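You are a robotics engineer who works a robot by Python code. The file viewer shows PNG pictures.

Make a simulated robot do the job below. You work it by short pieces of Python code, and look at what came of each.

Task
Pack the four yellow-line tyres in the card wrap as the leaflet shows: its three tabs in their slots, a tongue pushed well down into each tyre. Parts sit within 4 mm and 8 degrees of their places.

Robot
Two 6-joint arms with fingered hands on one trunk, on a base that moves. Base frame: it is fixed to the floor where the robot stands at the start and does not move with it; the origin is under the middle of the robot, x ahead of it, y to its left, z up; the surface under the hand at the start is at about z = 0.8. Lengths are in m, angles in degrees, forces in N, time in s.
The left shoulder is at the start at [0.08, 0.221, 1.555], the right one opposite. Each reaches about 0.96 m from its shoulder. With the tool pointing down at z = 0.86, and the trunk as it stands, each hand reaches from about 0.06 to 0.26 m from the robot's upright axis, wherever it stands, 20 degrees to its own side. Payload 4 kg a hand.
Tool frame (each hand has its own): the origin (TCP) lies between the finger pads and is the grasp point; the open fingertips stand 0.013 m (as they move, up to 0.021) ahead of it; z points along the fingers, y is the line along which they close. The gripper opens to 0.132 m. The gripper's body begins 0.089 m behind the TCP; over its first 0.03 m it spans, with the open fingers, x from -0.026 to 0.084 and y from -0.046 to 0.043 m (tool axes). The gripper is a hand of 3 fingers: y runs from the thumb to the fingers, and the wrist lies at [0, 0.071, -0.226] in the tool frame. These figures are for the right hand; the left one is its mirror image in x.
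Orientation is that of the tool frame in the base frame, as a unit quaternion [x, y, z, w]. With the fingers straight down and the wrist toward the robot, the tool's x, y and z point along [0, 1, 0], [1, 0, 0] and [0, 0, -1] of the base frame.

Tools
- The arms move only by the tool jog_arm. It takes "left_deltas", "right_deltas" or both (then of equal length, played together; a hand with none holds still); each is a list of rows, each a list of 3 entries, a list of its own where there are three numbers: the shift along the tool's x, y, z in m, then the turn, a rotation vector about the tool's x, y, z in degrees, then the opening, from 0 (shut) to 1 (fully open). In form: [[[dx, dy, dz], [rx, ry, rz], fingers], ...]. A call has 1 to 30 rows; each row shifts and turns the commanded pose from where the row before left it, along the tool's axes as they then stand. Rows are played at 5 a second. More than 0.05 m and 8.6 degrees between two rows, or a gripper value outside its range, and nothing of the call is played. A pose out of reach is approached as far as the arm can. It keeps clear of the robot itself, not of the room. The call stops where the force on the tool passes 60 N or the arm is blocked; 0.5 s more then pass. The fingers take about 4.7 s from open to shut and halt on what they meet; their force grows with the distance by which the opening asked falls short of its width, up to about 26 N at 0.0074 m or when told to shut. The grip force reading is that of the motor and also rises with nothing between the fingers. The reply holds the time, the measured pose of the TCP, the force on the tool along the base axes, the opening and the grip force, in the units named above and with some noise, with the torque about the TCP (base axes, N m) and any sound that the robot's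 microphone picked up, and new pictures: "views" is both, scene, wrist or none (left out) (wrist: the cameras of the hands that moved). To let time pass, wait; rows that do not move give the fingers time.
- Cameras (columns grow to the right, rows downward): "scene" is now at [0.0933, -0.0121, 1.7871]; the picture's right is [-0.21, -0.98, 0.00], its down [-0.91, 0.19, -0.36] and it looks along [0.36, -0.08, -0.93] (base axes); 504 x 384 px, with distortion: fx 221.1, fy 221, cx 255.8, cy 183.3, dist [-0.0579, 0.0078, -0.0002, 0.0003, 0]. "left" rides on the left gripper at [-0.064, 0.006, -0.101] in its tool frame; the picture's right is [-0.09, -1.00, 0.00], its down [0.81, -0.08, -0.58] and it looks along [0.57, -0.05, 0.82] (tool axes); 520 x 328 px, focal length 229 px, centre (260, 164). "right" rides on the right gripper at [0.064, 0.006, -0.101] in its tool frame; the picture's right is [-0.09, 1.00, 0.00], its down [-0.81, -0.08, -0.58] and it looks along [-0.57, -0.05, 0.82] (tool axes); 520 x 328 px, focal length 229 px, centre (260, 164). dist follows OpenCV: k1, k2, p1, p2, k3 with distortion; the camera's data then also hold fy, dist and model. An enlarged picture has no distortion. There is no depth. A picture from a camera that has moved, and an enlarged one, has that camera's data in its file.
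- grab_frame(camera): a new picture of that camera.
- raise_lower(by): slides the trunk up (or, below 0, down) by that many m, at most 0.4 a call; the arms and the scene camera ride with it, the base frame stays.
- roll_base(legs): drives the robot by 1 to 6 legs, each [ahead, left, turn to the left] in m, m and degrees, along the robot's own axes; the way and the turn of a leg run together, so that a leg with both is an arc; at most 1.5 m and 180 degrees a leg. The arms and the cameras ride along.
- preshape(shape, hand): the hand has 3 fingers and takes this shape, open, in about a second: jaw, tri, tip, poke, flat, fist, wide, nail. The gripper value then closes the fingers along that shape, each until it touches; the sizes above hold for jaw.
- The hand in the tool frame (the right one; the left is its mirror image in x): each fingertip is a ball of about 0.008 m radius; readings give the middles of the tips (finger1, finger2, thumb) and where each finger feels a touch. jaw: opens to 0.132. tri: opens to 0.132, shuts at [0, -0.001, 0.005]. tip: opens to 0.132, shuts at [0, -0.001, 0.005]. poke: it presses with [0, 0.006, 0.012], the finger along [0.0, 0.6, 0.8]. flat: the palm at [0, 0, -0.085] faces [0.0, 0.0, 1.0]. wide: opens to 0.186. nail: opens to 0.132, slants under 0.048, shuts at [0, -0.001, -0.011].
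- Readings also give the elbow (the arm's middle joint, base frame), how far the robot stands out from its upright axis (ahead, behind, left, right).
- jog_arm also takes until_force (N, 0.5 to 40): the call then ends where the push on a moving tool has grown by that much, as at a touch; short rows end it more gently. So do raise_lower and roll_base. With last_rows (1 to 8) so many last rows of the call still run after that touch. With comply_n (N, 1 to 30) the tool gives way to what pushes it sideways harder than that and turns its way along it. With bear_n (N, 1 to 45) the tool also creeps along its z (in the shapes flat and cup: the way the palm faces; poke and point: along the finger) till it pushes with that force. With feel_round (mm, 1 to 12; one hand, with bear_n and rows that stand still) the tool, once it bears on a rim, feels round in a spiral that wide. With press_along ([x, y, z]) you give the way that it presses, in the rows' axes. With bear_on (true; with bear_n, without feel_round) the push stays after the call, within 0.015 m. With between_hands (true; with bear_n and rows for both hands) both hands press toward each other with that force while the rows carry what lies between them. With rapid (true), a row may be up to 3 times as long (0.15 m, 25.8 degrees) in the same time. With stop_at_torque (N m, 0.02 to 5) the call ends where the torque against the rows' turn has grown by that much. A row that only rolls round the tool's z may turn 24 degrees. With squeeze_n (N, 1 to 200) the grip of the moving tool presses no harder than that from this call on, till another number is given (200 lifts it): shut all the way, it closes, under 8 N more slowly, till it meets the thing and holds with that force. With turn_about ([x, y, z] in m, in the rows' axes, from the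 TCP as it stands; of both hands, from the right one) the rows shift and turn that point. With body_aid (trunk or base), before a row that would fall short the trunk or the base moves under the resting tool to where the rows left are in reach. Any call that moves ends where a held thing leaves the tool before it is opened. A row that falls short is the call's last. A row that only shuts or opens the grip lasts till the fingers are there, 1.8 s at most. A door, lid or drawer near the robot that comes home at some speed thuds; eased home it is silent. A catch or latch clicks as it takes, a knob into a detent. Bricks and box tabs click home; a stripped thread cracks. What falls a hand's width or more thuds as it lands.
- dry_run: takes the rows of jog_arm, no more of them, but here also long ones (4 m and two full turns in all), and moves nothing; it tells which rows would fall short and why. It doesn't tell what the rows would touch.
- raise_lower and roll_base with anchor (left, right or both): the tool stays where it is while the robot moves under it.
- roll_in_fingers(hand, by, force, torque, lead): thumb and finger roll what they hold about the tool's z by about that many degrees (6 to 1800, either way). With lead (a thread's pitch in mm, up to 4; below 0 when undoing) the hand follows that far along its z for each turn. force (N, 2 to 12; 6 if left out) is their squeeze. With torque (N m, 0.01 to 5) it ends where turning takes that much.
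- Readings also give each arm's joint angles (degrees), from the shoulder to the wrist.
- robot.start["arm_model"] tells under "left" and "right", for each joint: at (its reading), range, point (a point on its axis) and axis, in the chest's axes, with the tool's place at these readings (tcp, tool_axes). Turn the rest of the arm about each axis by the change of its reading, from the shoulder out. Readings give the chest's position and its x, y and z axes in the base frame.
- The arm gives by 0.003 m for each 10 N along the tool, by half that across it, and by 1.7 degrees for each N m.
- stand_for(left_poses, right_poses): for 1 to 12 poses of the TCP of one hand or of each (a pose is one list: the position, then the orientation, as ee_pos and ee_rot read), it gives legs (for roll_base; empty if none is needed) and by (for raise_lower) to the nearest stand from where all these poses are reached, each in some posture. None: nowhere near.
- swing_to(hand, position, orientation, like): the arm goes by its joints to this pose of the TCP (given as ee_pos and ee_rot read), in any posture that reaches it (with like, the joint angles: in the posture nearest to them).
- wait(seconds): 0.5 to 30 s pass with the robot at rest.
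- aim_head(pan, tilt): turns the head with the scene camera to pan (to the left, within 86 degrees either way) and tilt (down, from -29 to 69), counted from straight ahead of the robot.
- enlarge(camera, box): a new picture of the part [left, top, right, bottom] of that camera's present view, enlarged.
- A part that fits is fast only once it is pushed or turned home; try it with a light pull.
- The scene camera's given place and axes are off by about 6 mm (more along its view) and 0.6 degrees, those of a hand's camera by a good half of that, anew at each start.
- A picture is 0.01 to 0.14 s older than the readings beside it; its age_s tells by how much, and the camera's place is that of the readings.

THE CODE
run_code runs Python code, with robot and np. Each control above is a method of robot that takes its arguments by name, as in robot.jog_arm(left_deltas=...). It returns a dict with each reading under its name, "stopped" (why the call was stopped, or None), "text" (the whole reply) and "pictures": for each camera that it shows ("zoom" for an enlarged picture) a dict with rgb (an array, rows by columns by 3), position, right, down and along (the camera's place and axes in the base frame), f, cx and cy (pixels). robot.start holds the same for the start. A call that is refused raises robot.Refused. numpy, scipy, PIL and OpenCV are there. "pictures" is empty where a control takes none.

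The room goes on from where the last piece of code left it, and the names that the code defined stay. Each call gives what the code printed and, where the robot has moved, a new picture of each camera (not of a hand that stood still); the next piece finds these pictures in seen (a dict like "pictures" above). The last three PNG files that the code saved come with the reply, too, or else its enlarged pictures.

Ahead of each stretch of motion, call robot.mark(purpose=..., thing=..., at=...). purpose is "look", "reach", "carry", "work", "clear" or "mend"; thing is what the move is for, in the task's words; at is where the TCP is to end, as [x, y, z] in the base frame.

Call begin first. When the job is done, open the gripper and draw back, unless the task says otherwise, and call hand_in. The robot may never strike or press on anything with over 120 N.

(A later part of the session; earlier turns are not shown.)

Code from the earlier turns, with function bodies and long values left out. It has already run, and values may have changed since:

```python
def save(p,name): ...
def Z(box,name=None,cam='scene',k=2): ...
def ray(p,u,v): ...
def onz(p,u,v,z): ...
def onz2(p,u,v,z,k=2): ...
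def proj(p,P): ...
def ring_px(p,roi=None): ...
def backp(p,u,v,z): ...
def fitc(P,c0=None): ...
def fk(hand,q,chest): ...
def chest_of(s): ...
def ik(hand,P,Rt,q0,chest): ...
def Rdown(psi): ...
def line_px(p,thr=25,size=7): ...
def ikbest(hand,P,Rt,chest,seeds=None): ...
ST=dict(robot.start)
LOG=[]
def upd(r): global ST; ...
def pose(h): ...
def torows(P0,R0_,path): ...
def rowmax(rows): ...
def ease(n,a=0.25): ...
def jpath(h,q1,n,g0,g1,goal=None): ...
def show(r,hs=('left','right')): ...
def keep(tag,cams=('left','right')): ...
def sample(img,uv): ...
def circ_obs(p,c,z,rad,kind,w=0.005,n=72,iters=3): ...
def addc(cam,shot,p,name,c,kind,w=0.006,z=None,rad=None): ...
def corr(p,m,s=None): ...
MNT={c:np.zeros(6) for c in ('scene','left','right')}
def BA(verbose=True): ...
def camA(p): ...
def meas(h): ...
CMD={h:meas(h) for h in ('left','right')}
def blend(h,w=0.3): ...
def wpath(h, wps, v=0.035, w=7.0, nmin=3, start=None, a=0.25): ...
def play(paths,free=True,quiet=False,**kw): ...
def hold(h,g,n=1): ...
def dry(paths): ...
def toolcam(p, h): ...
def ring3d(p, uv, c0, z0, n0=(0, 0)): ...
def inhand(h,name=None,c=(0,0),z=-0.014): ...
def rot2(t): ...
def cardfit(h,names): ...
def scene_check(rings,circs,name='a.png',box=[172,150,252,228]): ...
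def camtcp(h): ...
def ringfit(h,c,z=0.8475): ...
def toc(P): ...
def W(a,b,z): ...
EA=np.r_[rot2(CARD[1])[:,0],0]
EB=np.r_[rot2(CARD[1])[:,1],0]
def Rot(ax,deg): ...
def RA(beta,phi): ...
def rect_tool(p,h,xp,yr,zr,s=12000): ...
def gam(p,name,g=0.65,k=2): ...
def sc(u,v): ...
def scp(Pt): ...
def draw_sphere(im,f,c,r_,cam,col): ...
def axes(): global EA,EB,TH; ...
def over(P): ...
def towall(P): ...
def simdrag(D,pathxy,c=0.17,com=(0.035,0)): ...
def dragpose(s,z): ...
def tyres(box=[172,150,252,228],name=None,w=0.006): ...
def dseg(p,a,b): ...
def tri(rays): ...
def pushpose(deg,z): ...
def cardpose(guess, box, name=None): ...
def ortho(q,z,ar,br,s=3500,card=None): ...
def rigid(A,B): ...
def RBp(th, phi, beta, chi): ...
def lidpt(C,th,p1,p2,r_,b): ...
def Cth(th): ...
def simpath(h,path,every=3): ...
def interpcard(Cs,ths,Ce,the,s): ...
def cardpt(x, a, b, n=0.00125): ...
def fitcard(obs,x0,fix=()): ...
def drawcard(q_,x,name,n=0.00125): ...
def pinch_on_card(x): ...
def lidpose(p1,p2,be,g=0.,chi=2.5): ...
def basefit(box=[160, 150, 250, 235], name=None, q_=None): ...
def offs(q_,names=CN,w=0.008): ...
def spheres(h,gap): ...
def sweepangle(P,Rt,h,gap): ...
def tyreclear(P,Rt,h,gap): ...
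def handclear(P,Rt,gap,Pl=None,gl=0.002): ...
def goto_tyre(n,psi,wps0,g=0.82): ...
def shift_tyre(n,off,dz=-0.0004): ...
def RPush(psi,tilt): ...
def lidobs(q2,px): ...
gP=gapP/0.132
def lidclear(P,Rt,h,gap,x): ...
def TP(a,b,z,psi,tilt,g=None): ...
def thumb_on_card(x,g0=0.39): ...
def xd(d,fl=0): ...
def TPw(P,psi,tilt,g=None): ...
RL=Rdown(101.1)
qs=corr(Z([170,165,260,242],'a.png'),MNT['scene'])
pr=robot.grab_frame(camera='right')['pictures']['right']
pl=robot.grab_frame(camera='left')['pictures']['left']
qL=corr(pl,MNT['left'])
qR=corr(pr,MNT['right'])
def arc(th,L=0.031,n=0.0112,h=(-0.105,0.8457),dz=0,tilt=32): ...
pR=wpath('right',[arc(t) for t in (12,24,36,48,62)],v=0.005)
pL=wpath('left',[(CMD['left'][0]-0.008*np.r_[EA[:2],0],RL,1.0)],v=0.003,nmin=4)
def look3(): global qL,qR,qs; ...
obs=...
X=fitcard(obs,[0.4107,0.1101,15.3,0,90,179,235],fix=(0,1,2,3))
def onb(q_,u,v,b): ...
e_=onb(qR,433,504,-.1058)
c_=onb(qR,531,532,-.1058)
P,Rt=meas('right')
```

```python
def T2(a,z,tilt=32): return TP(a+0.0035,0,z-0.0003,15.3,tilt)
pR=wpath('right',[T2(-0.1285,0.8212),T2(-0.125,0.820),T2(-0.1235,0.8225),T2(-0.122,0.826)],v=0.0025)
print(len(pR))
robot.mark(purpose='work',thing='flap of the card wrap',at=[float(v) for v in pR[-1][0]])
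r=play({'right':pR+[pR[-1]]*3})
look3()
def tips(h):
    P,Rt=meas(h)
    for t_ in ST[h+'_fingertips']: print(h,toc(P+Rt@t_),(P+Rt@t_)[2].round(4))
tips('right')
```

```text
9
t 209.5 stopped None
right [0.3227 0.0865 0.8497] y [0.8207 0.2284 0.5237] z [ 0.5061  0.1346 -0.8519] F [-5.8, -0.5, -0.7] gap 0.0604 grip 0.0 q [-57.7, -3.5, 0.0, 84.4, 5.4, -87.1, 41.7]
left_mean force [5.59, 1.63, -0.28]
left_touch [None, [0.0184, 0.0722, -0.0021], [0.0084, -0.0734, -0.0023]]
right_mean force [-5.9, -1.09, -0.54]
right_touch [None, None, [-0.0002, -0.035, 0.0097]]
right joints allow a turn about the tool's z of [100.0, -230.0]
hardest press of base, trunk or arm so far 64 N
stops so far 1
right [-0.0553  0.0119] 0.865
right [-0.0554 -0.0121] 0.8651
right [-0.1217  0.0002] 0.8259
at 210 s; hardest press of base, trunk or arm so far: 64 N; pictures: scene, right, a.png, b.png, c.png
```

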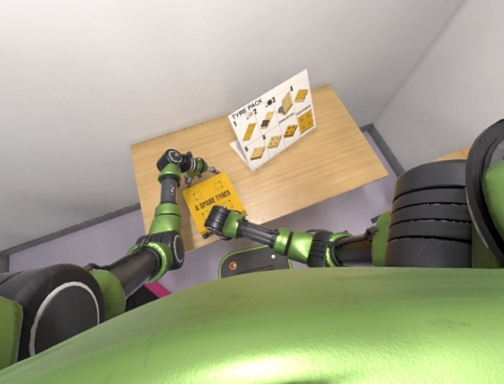

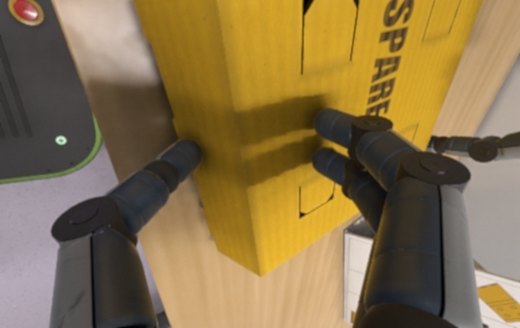

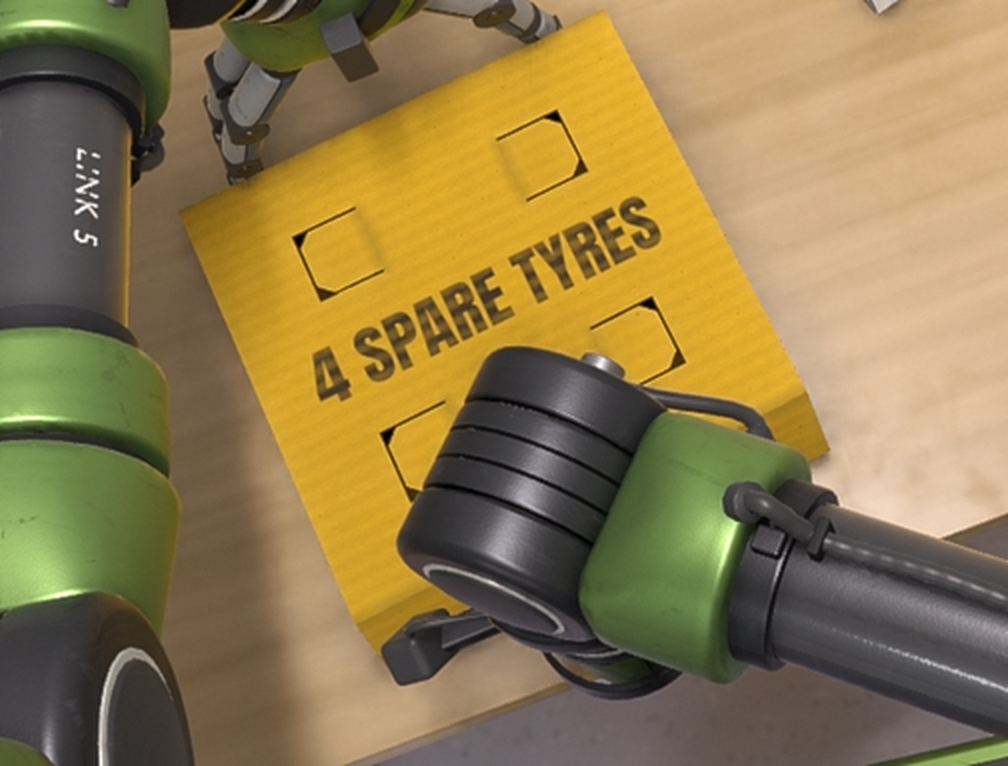

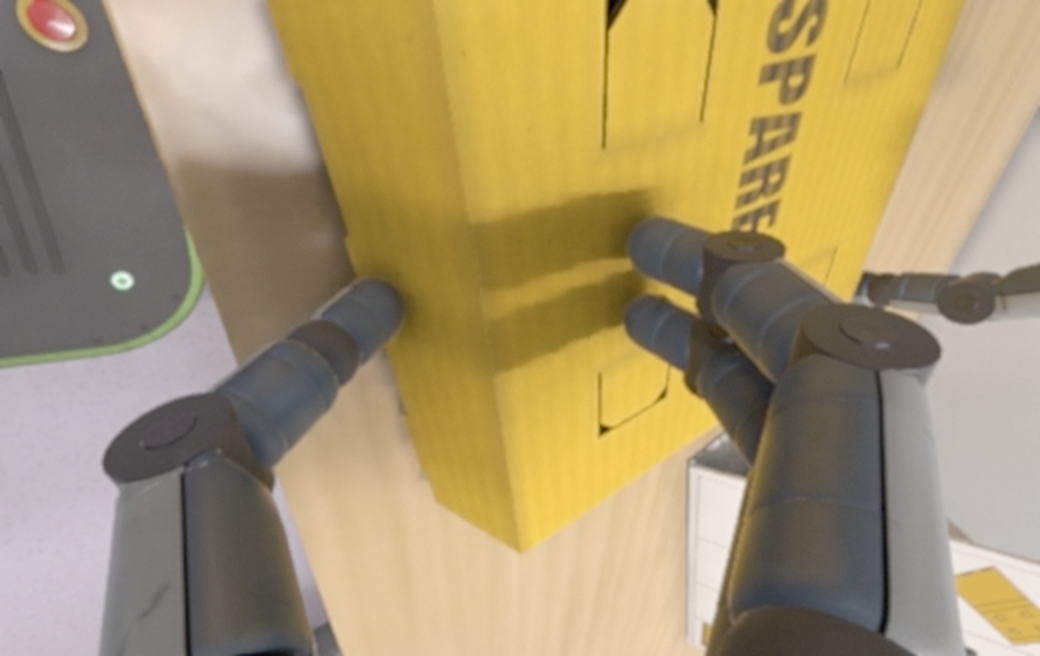

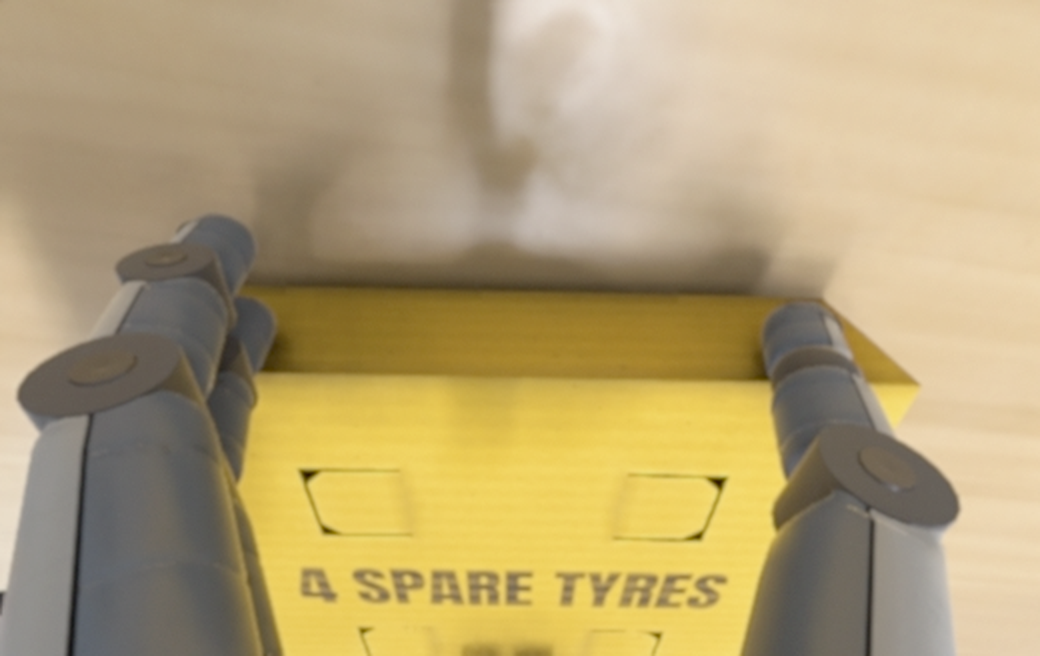

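```python
obs=lidobs(qs,[None,(830,451),(179,211),(605,11),(292,237),(320,302),(556,110),(588,172),(380,431),None,(652,297),(686,363)])
X=fitcard(obs,[0.4107,0.1101,15.3,0,90,179,245],fix=(0,1,2,3))
def flap(e,c):
    e_=onb(qR,*e,-.1058); c_=onb(qR,*c,-.1058); print('end',e_,'cr3',c_,np.degrees(np.arctan2(*(c_-e_)[::-1])),np.linalg.norm(c_-e_))
flap((437,501),(521,553))
print('mid tab',onb(qR,344,238,.0155),'right tab',onb(qR,405,417,-.0545))
for uv,z in (((280,286),0.801),((821,299),0.801),((262,373),0.8475),((770,381),0.8475),((920,384),0.8475)):
    print(uv,toc(onz2(qL,*uv,z)))
tips('left')
```

```text
fit [  0.4107   0.1101  15.3      0.      82.4542 178.0271 244.2605] max res mm 0.97
end [-0.1185  0.8132] cr3 [-0.1005  0.853 ] 65.69522195816616 0.04367222536512113
mid tab [-0.1206  0.8104] right tab [-0.1201  0.8121]
(280, 286) [0.1062 0.0826]
(821, 299) [ 0.1059 -0.1067]
(262, 373) [0.1068 0.067 ]
(770, 381) [ 0.1077 -0.0675]
(920, 384) [ 0.1077 -0.1076]
left [0.1387 0.0724] 0.8388
left [0.1159 0.0746] 0.8384
left [ 0.1168 -0.0756] 0.8392
at 210 s; hardest press of base, trunk or arm so far: 64 N; pictures: none, as the robot has not moved
```

```python
pR=wpath('right',[T2(-0.117,0.8243),T2(-0.1125,0.8232)],v=0.0025)
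pL=wpath('left',[(CMD['left'][0]-0.0015*EA,RL,1.0)],v=0.003,nmin=4)
robot.mark(purpose='work',thing='flap with its three tabs',at=[float(v) for v in pR[-1][0]])
r=play({'right':pR+[pR[-1]]*2,'left':pL})
look3(); tips('right')
zr=Z([100,20,300,290],None,'right'); gam(zr,'d.png',0.55); zr=corr(zr,MNT['right'])
```

```text
t 211.8 stopped None
right [0.3342 0.0898 0.8451] y [0.8195 0.2293 0.5253] z [ 0.5073  0.1365 -0.8509] F [-4.7, -1.4, -0.3] gap 0.0598 grip 0.0 q [-56.5, -2.2, 0.0, 82.3, 5.2, -86.5, 40.4]
left [0.5274 0.1424 0.843 ] y [-0.1971  0.9804  0.0036] z [ 0.0036  0.0044 -1.    ] F [4.6, 0.3, 0.2] gap 0.1318 grip 0.0 q [-1.3, 10.6, 0.0, 66.1, -138.9, 71.4, -89.1]
left_mean force [5.31, 1.44, -0.74]
left_touch [None, [0.0183, 0.0717, -0.001], [0.0082, -0.074, -0.0004]]
right_mean force [-5.1, -1.03, -0.2]
right_touch [None, None, [-0.0003, -0.0331, 0.0086]]
left joints allow a turn about the tool's z of [80.0, -50.0]
right joints allow a turn about the tool's z of [110.0, -230.0]
hardest press of base, trunk or arm so far 64 N
stops so far 1
right [-0.044   0.0116] 0.8605
right [-0.0441 -0.0124] 0.8607
right [-0.1103 -0.0004] 0.8213
at 212 s; hardest press of base, trunk or arm so far: 64 N; pictures: scene, right, b.png, c.png, d.png
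```

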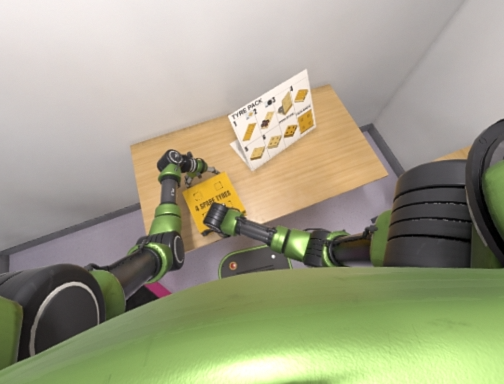

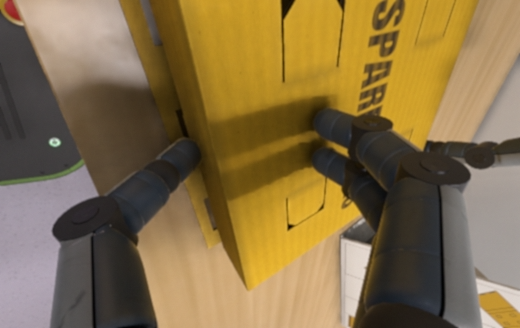

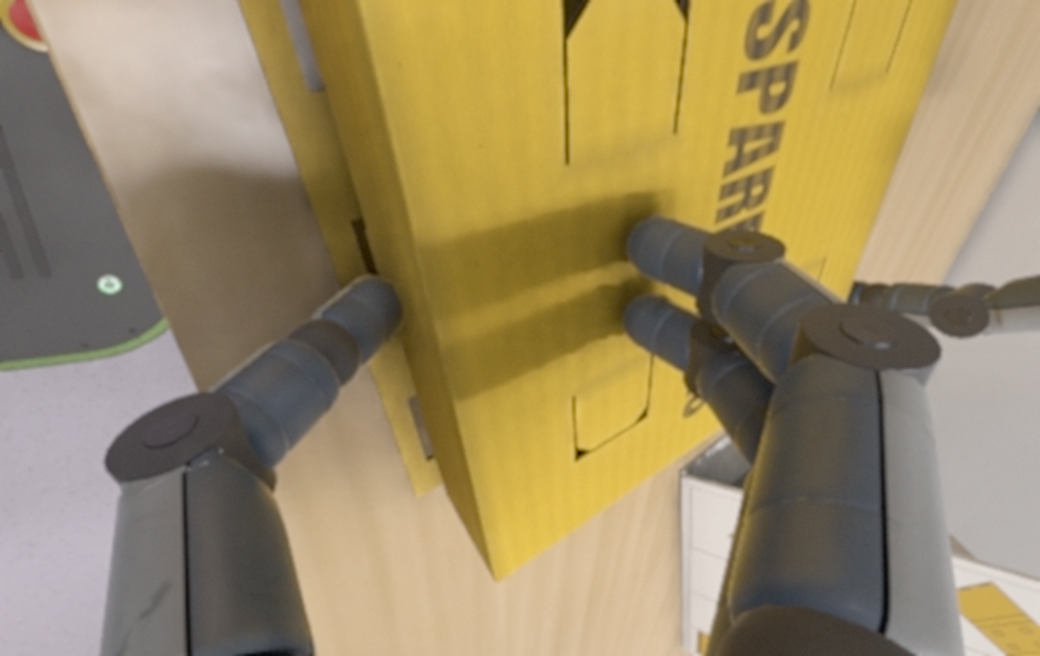

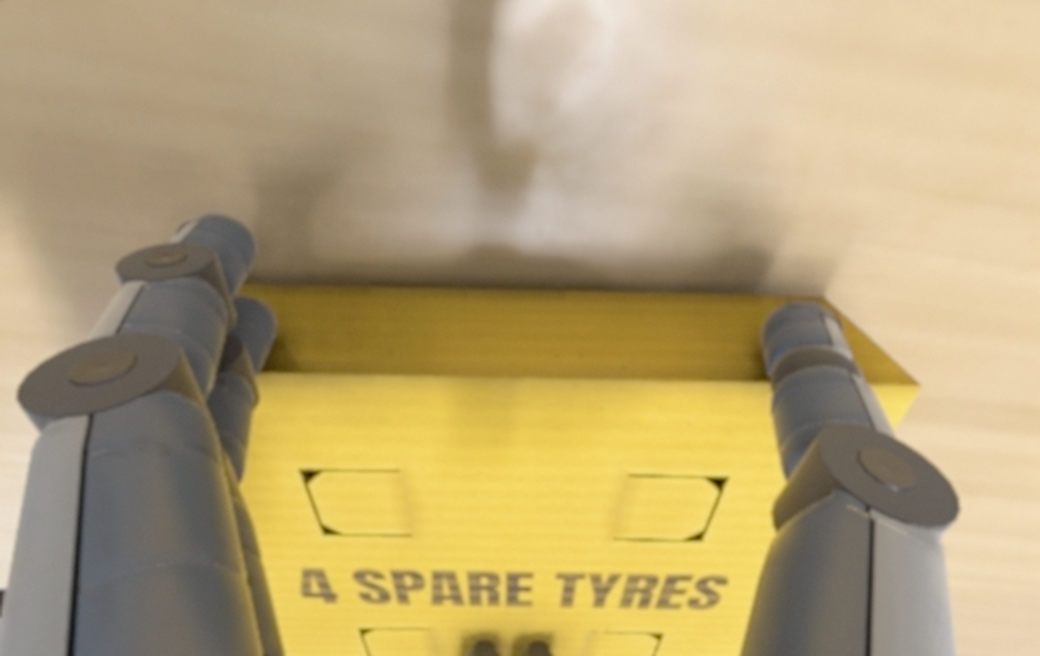

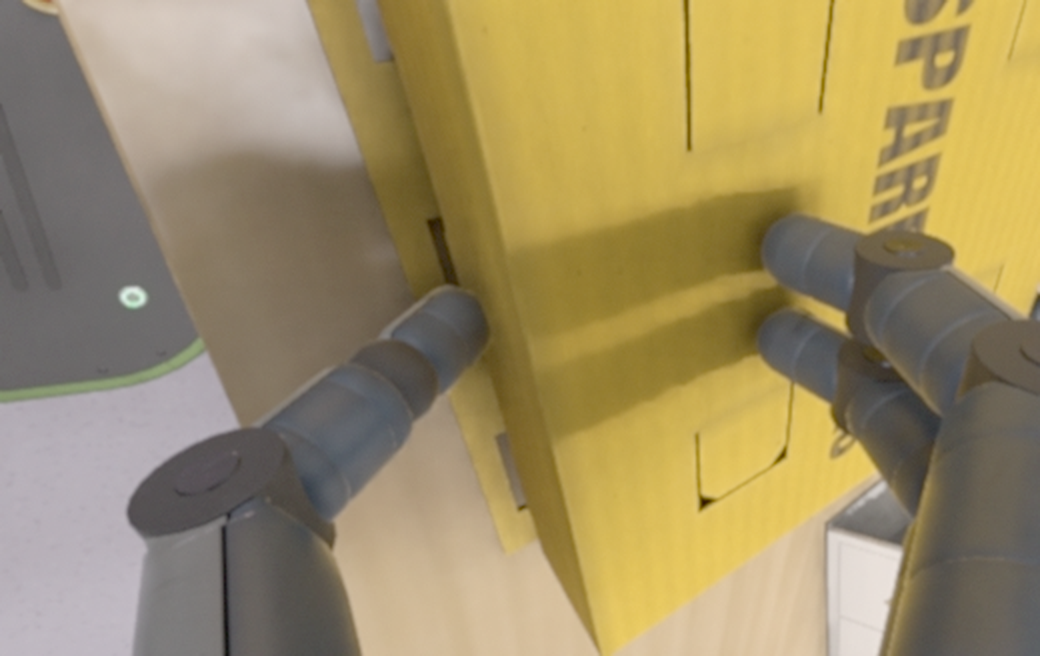

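```python
z1=Z([170,185,290,300],None,'right'); gam(z1,'b.png',0.55); z1=corr(z1,MNT['right'])
z2=Z([110,0,230,135],None,'right'); gam(z2,'c.png',0.55); z2=corr(z2,MNT['right'])
qs=corr(Z([185,190,265,250],'a.png'),MNT['scene'])
flap((447,493),(499,581))
for uv in ((417,497),(408,398),(428,461),(350,222),(309,92),(238,0)): print(uv,toc(onz2(qR,*uv,0.8027)))
```

```text
end [-0.1025  0.8086] cr3 [-0.1019  0.8536] 89.26525704387944 0.044990771903439974
(417, 497) [-0.1141 -0.106 ]
(408, 398) [-0.1055 -0.0522]
(428, 461) [-0.1053 -0.0885]
(350, 222) [-0.1066  0.0171]
(309, 92) [-0.1067  0.0504]
(238, 0) [-0.115   0.0691]
at 212 s; hardest press of base, trunk or arm so far: 64 N; pictures: b.png, c.png, a.png
```

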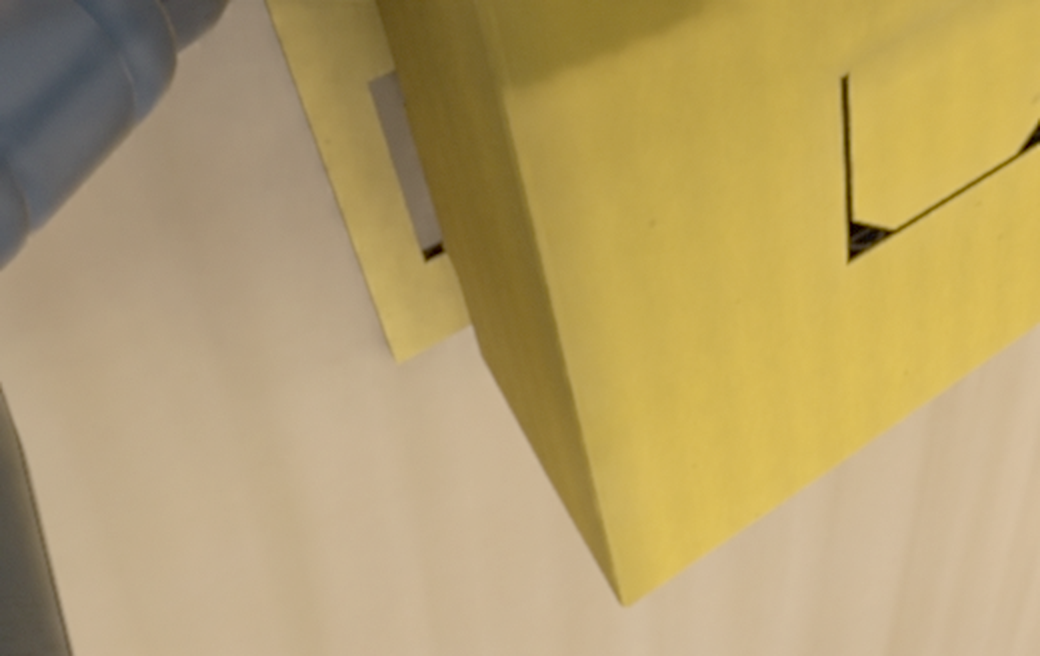

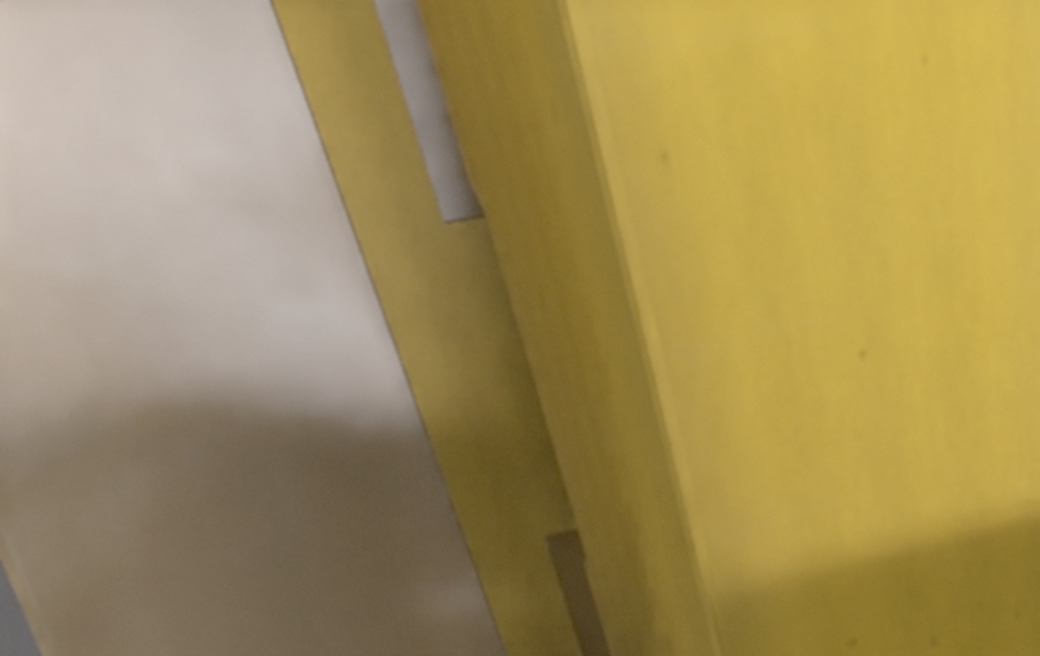

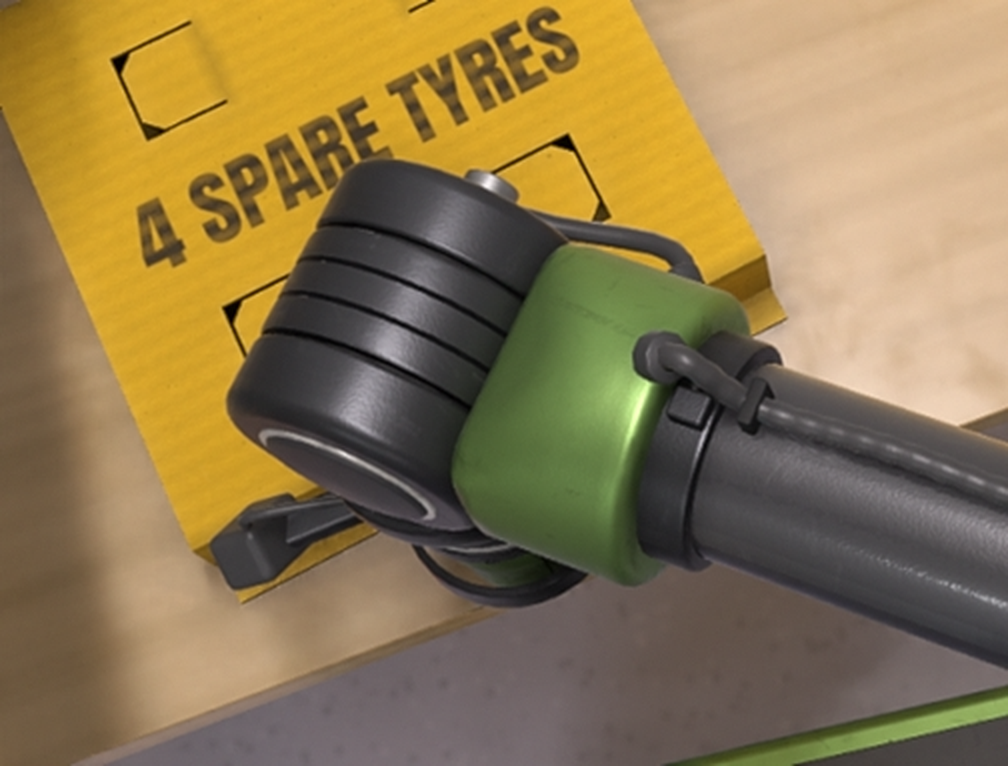

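```python
e_=onb(z1,482,355,-.1058); c_=onb(z1,625,607,-.1058); print(e_,c_,np.linalg.norm(c_-e_))
for q_,uv,z in ((z1,(398,365),.8027),(z1,(425,263),.8027),(z1,(368,82),.8027),(z1,(440,238),.8057),(z1,(405,105),.8057),(z2,(443,223),.8027),(z2,(474,195),.8057),(z2,(547,536),.8027),(z2,(582,565),.8057)): print(uv,z,toc(onz2(q_,*uv,z)))
P0,R0=CMD['right']
UP=np.array([0,0,1.])
pR=[(P0-0.0008*EA-0.0003*UP,R0,gP),(P0-0.0015*EA-0.0008*UP,R0,gP)]+[(P0-0.0016*EA-d*UP,R0,gP) for d in np.arange(0.0016,0.0073,0.0008)]
robot.mark(purpose='work',thing='three tabs into their slots',at=[float(v) for v in pR[-1][0]])
r=play({'right':pR+[pR[-1]]*2},free=False,until_force=12)
print(r['text'][-600:])
look3(); tips('right')
z1=Z([170,185,290,300],None,'right'); gam(z1,'d.png',0.55); z1=corr(z1,MNT['right'])
z2=Z([110,0,230,135],None,'right'); gam(z2,'e.png',0.55); z2=corr(z2,MNT['right'])
```

```text
[-0.1029  0.8094] [-0.1028  0.8539] 0.0444434081445193
(398, 365) 0.8027 [-0.1141 -0.107 ]
(425, 263) 0.8027 [-0.1058 -0.0891]
(368, 82) 0.8027 [-0.106  -0.0525]
(440, 238) 0.8057 [-0.1033 -0.0823]
(405, 105) 0.8057 [-0.1028 -0.0561]
(443, 223) 0.8027 [-0.1068  0.0504]
(474, 195) 0.8057 [-0.1036  0.0526]
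(547, 536) 0.8027 [-0.1061  0.0173]
(582, 565) 0.8057 [-0.1037  0.014 ]
t 214.8 stopped None
right [0.3333 0.09   0.842 ] y [0.8161 0.227  0.5315] z [ 0.5132  0.1383 -0.847 ] F [-6.7, -2.0, 6.9] gap 0.0604 grip 0.1 q [-56.7, -2.1, 0.0, 81.5, 5.0, -85.4, 40.4]
left_mean force [4.81, 0.92, -0.79]
left_touch [None, [0.0177, 0.0724, -0.0005], [0.0076, -0.0742, -0.0001]]
right_mean force [-5.86, -1.98, 6.9]
right_touch [[0.0118, 0.039, 0.0139], [-0.0108, 0.0374, 0.0141], [-0.0003, -0.0334, 0.0086]]
right joints allow a turn about the tool's z of [110.0, -230.0]
hardest press of base, trunk or arm so far 64 N
stops so far 1
h: [[0.0118, 0.039, 0.0139], [-0.0108, 0.0374, 0.0141], [-0.0003, -0.0334, 0.0086]]
right_joint angles: [-56.7, -2.1, 0.0, 81.5, 5.0, -85.4, 40.4]
right_elbow: [0.0935, -0.1978, 1.1722]
right joints allow a turn about the tool's z of: [110.0, -230.0]
trunk travel left (down, up): [-0.801, 0.039]
robot x, y, heading: [-0.0037, 0.0027, -0.0]
stands out: [0.614, 0.29, 0.295, 0.32]
chest position: [0.0043, -0.0003, 1.5484]
chest axes: [[1.0, -0.002, -0.0014], [0.002, 1.0, -0.0003], [0.0014, 0.0003, 1.0]]
head pan, tilt: [-12.0, 68.4]
hardest press of base, trunk or arm so far: 64 N
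stops so far: 1
right [-0.0449  0.012 ] 0.8583
right [-0.0444 -0.0107] 0.858
right [-0.1111  0.0003] 0.8174
at 215 s; hardest press of base, trunk or arm so far: 64 N; pictures: scene, right, c.png, d.png, e.png
```

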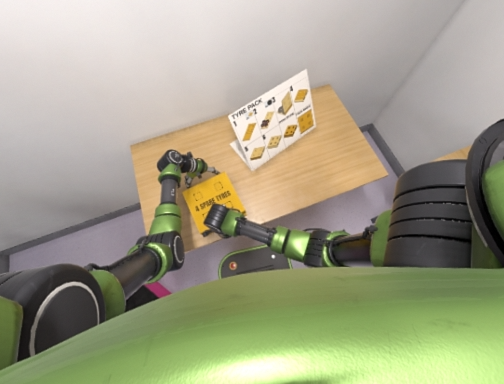

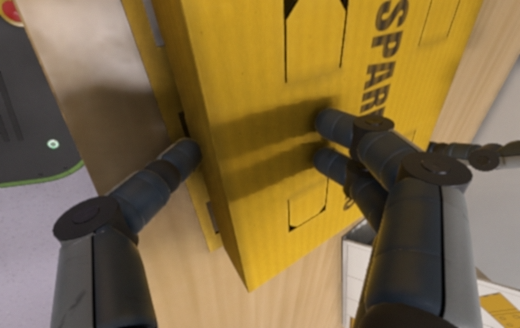

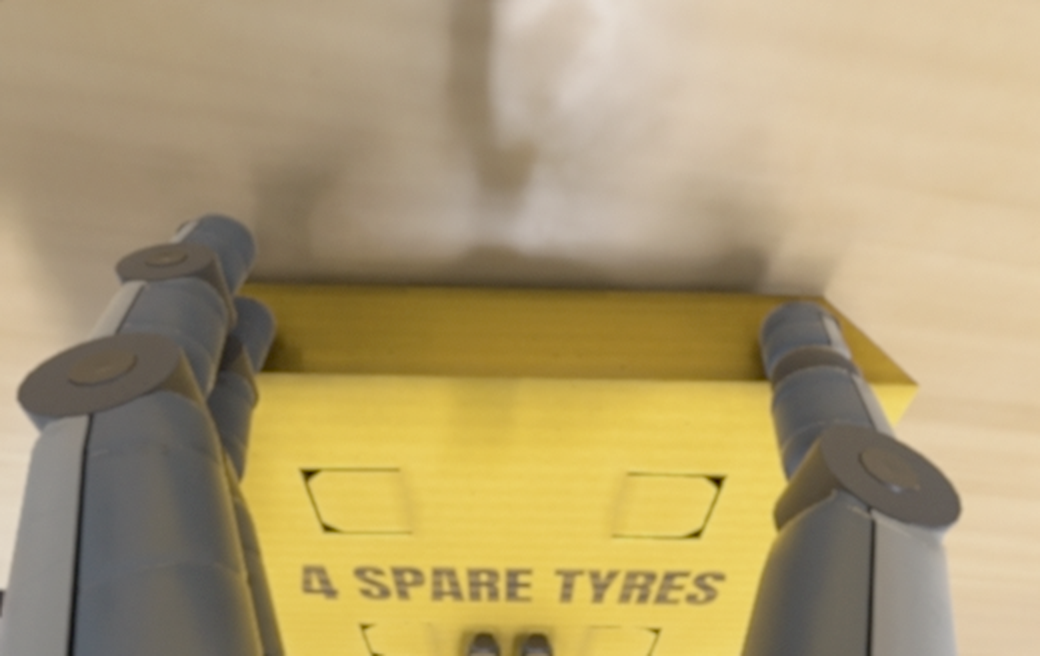

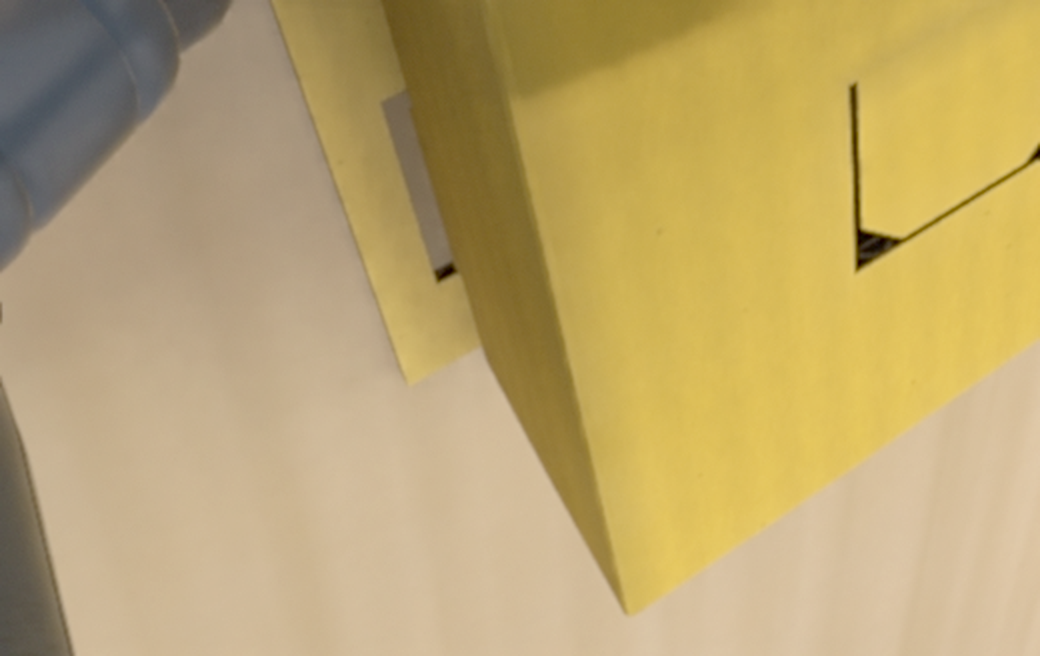

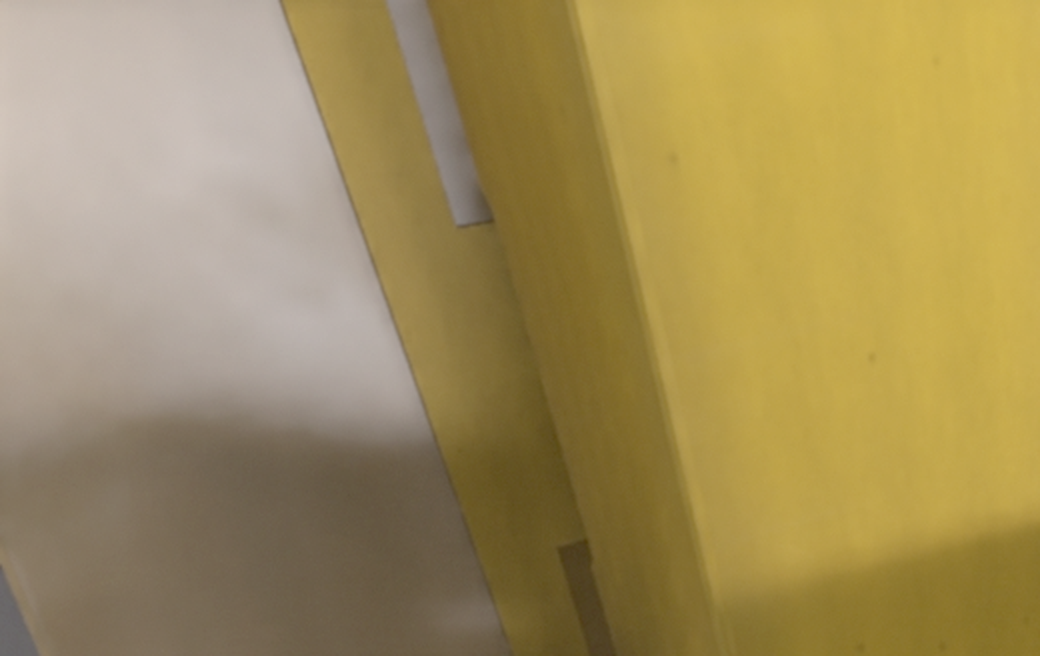

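```python
e_=onb(z1,493,375,-.1058); c_=onb(z1,630,616,-.1058); print(e_,c_,np.linalg.norm(c_-e_))
for q_,uv,z in ((z1,(410,386),.8027),(z1,(437,283),.8027),(z1,(452,260),.8027),(z2,(456,228),.8027),(z2,(485,203),.8027),(z2,(557,548),.8027),(z2,(591,572),.8027)): print(uv,z,toc(onz2(q_,*uv,z)))
P0,R0=CMD['right']
pR=[(P0-d*EA,R0,gP) for d in np.arange(0.0006,0.0031,0.0006)]
robot.mark(purpose='work',thing='three tabs into their slots',at=[float(v) for v in pR[-1][0]])
r=play({'right':pR+[pR[-1]]*3},free=False)
def tabs():
    global z1,z2
    z1=Z([170,195,290,310],None,'right'); gam(z1,'d.png',0.55); z1=corr(z1,MNT['right'])
    z2=Z([110,0,230,135],None,'right'); gam(z2,'e.png',0.55); z2=corr(z2,MNT['right'])
look3(); tips('right'); tabs()
```

```text
[-0.1038  0.8077] [-0.104   0.8497] 0.04196634197080413
(410, 386) 0.8027 [-0.115  -0.1051]
(437, 283) 0.8027 [-0.1068 -0.0873]
(452, 260) 0.8027 [-0.1039 -0.0844]
(456, 228) 0.8027 [-0.1072  0.0511]
(485, 203) 0.8027 [-0.1039  0.0528]
(557, 548) 0.8027 [-0.107   0.0182]
(591, 572) 0.8027 [-0.1041  0.0144]
t 216.8 stopped None
right [0.333  0.0896 0.8423] y [0.814  0.225  0.5355] z [ 0.5169  0.1398 -0.8445] F [-0.2, -2.8, 5.8] gap 0.0602 grip 0.1 q [-57.0, -2.3, 0.0, 81.7, 4.9, -85.2, 40.9]
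left_mean force [3.22, 1.06, -0.74]
left_touch [None, [0.0194, 0.0738, 0.0], [0.0084, -0.0738, -0.0001]]
right_mean force [-1.17, -2.19, 5.51]
right_touch [[0.012, 0.038, 0.0143], [-0.0111, 0.038, 0.0142], [0.0005, -0.0322, 0.0081]]
right joints allow a turn about the tool's z of [100.0, -230.0]
hardest press of base, trunk or arm so far 64 N
stops so far 1
right [-0.0467  0.0124] 0.8576
right [-0.0469 -0.0117] 0.8579
right [-0.1118  0.0008] 0.8175
at 217 s; hardest press of base, trunk or arm so far: 64 N; pictures: scene, c.png, d.png, e.png
```

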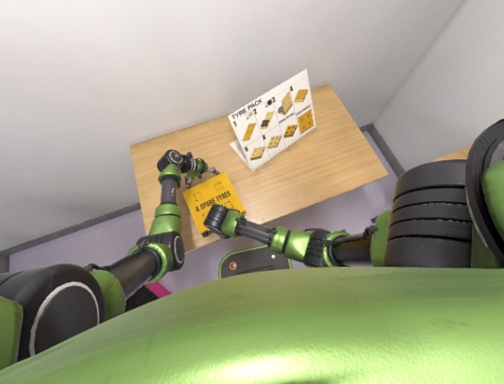

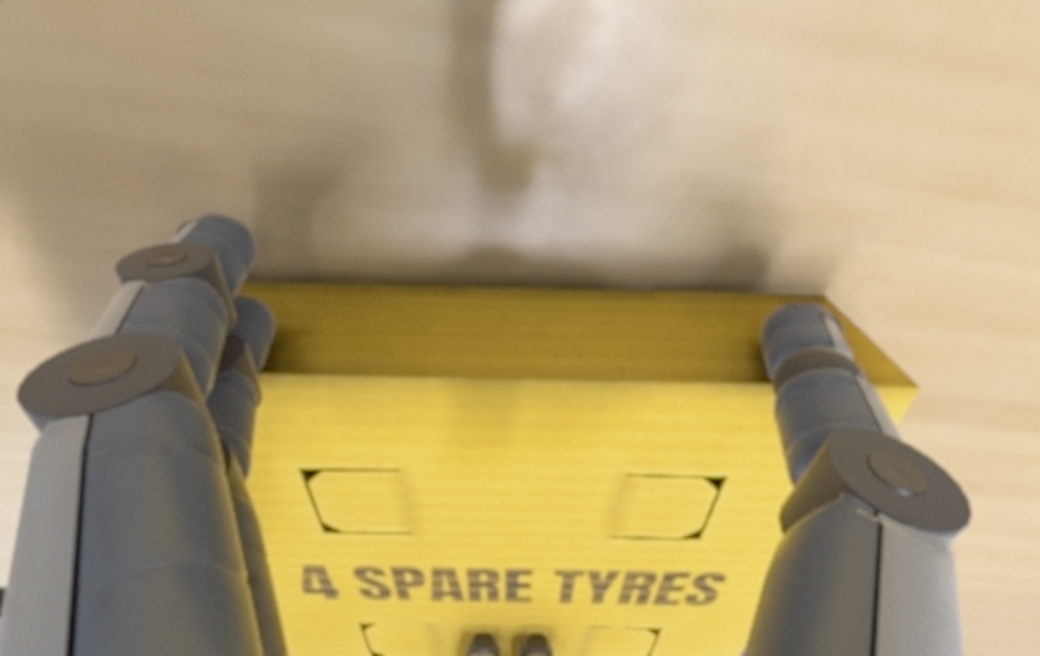

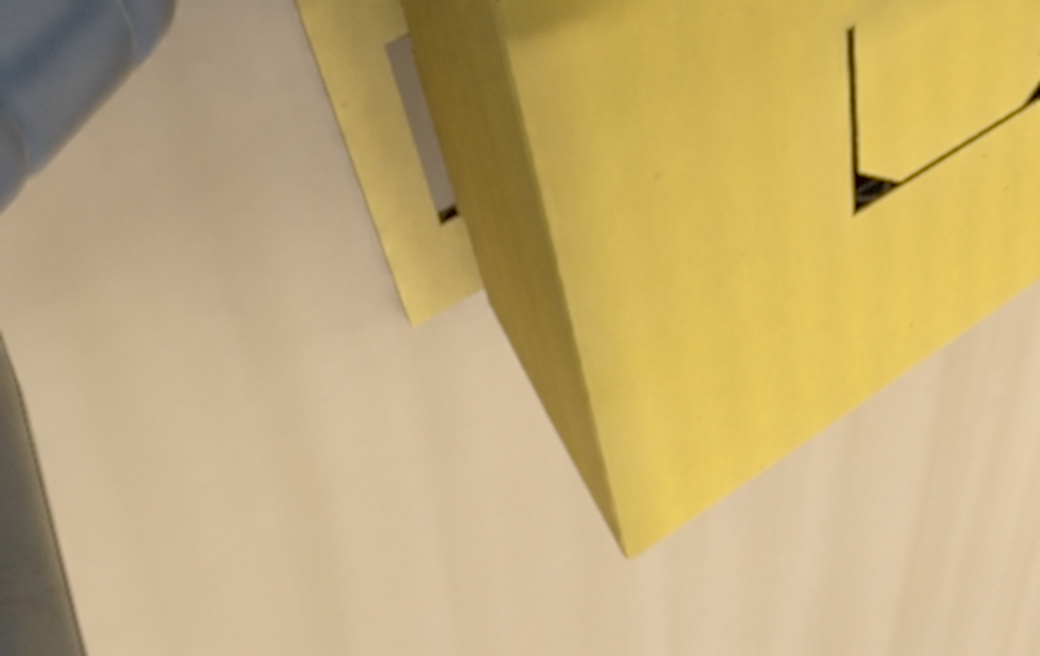

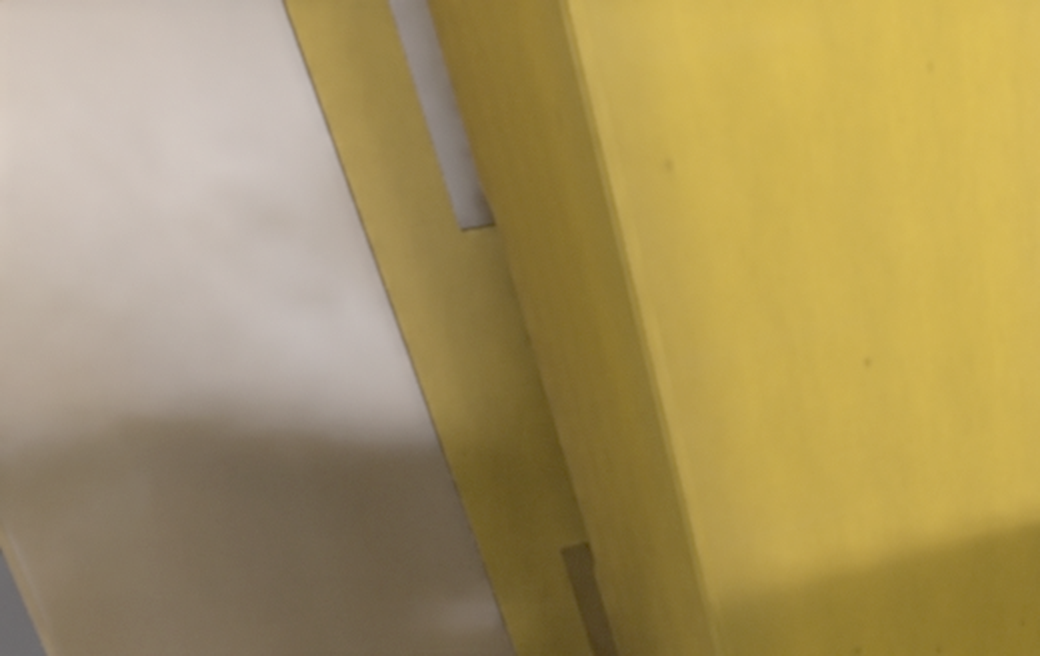

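```python
P0,R0=CMD['right']
pR=[(P0-d*EA-d*0.4*UP,R0,gP) for d in np.arange(0.0006,0.0031,0.0006)]
robot.mark(purpose='work',thing='three tabs into their slots',at=[float(v) for v in pR[-1][0]])
r=play({'right':pR+[pR[-1]]*3},free=False)
look3(); tips('right'); tabs()
```

```text
t 219.0 stopped None
right [0.3313 0.0897 0.8405] y [0.8112 0.2153 0.5437] z [ 0.5236  0.1468 -0.8392] F [2.7, -2.3, 8.9] gap 0.0605 grip 0.1 q [-57.2, -2.8, 0.0, 82.0, 4.9, -84.3, 41.2]
left_mean force [1.45, 0.98, -0.24]
left_touch [None, [0.0196, 0.072, 0.0013], [0.0075, -0.0745, 0.0022]]
right_mean force [1.34, -1.71, 8.9]
right_touch [[0.0103, 0.038, 0.0135], [-0.0125, 0.0386, 0.0141], [0.0, -0.0324, 0.0075]]
right joints allow a turn about the tool's z of [100.0, -230.0]
hardest press of base, trunk or arm so far 64 N
stops so far 1
right [-0.0477  0.0124] 0.8572
right [-0.048  -0.0117] 0.8572
right [-0.1125  0.0014] 0.8163
at 219 s; hardest press of base, trunk or arm so far: 64 N; pictures: scene, c.png, d.png, e.png
```

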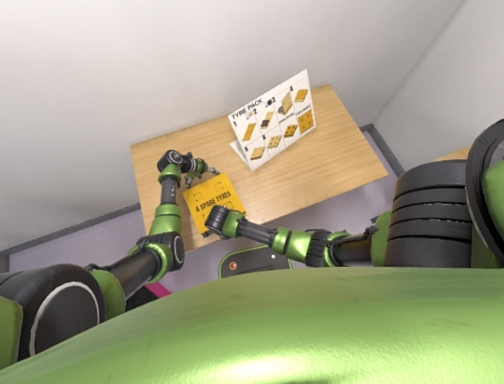

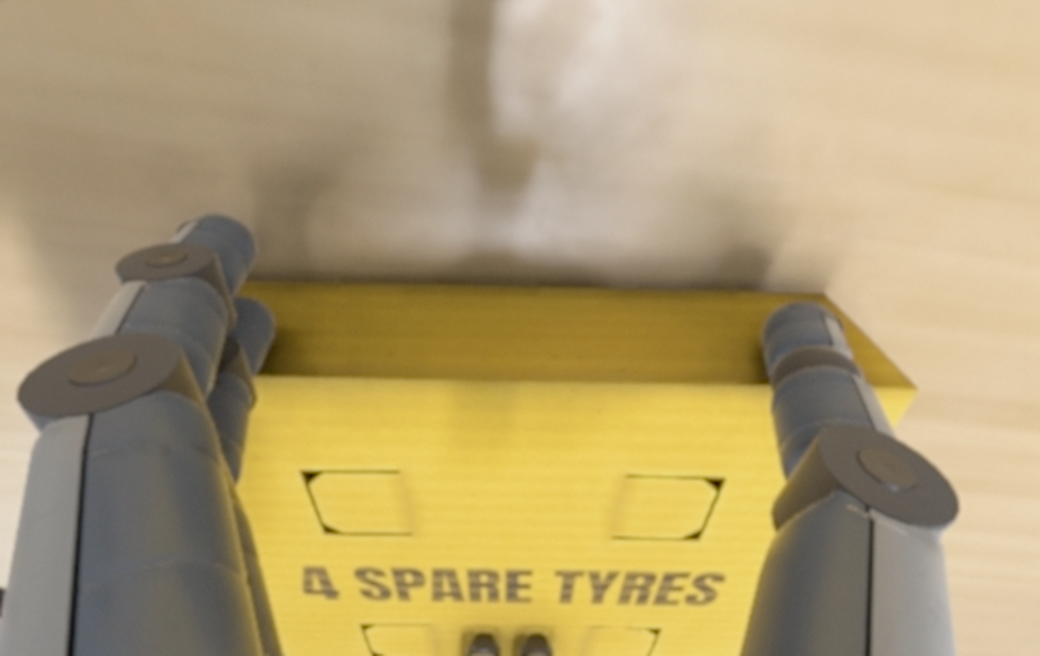

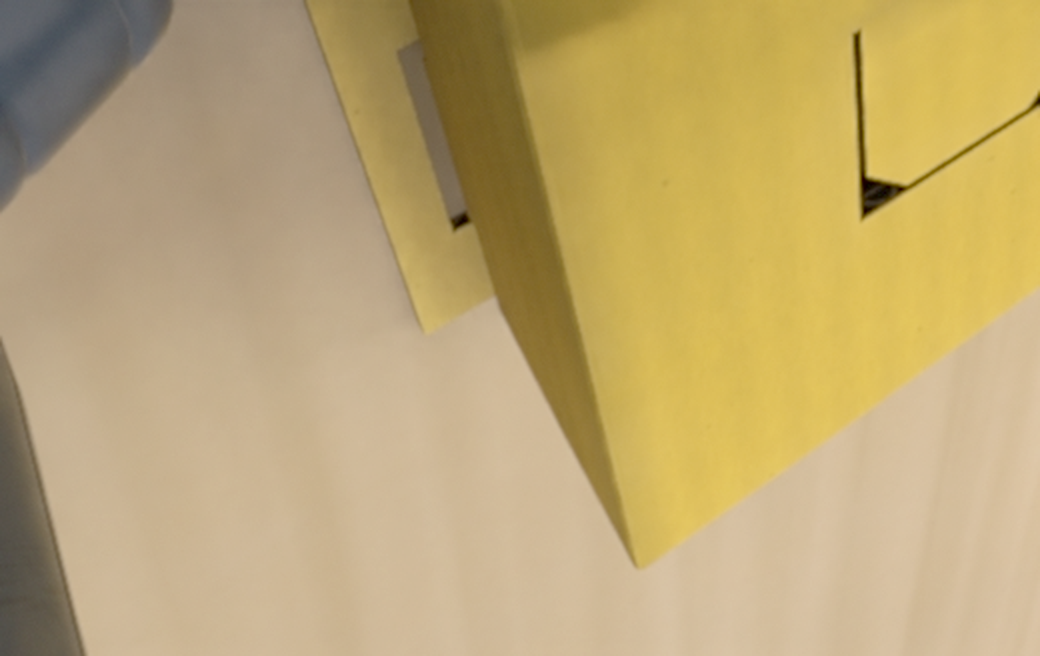

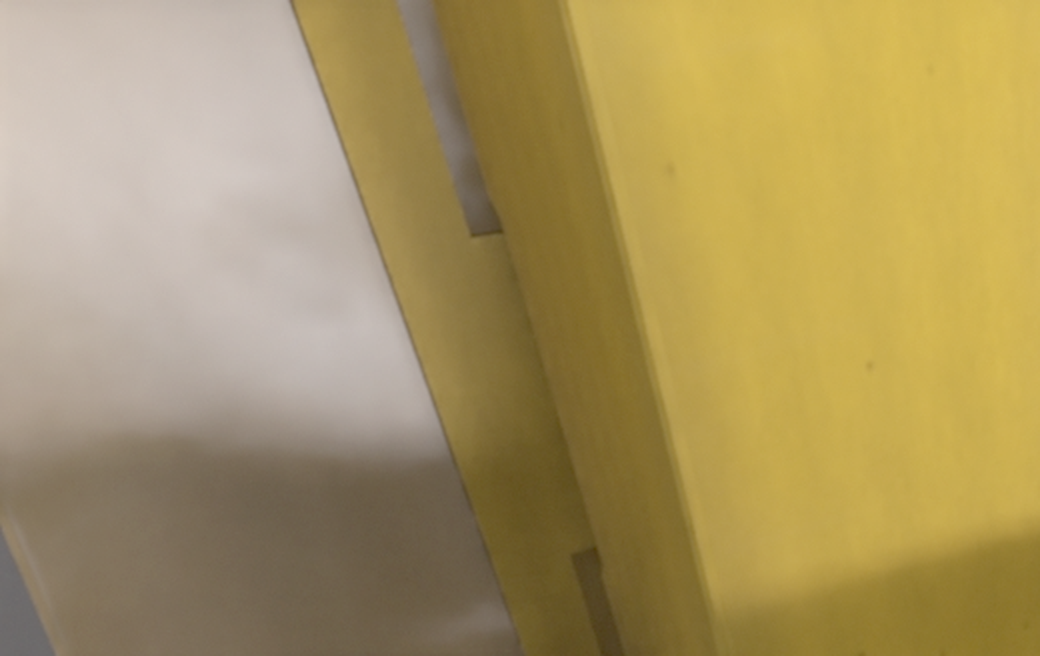

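```python
for q_,uv,z in ((z1,(425,336),.8027),(z1,(453,232),.8027),(z1,(464,205),.8027),(z2,(470,238),.8027),(z2,(493,208),.8027),(z2,(570,554),.8027),(z2,(600,580),.8027)): print(uv,z,toc(onz2(q_,*uv,z)))
e_=onb(z1,503,315,-.1058); c_=onb(z1,640,571,-.1058); print(e_,c_,np.linalg.norm(c_-e_))
def zavg(box,cam,name,g=0.5,n=6):
    ps=[Z(box,None,cam) for _ in range(n)]; p=dict(ps[0]); p['rgb']=np.mean([x['rgb'] for x in ps],0)
    for k in ('position','right','down','along'): p[k]=np.mean([x[k] for x in ps],0)
    gam(p,name,g); return corr(p,MNT[cam])
z3=zavg([135,15,200,60],'right','a.png'); z4=zavg([150,100,215,145],'right','b.png'); z5=zavg([185,195,250,260],'right','c.png')
print([ (l.get('time_s'),k,l[k]) for l in LOG[-8:] for k in l if 'sound' in k.lower() or 'click' in str(l[k])[:200].lower() and k!='pictures'])
```

```text
(425, 336) 0.8027 [-0.1149 -0.1054]
(453, 232) 0.8027 [-0.1064 -0.0877]
(464, 205) 0.8027 [-0.1038 -0.0837]
(470, 238) 0.8027 [-0.1066  0.0517]
(493, 208) 0.8027 [-0.1036  0.0539]
(570, 554) 0.8027 [-0.1065  0.0187]
(600, 580) 0.8027 [-0.104   0.0147]
[-0.1036  0.8062] [-0.1057  0.8503] 0.04411193389286159
[]
at 219 s; hardest press of base, trunk or arm so far: 64 N; pictures: a.png, b.png, c.png
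```

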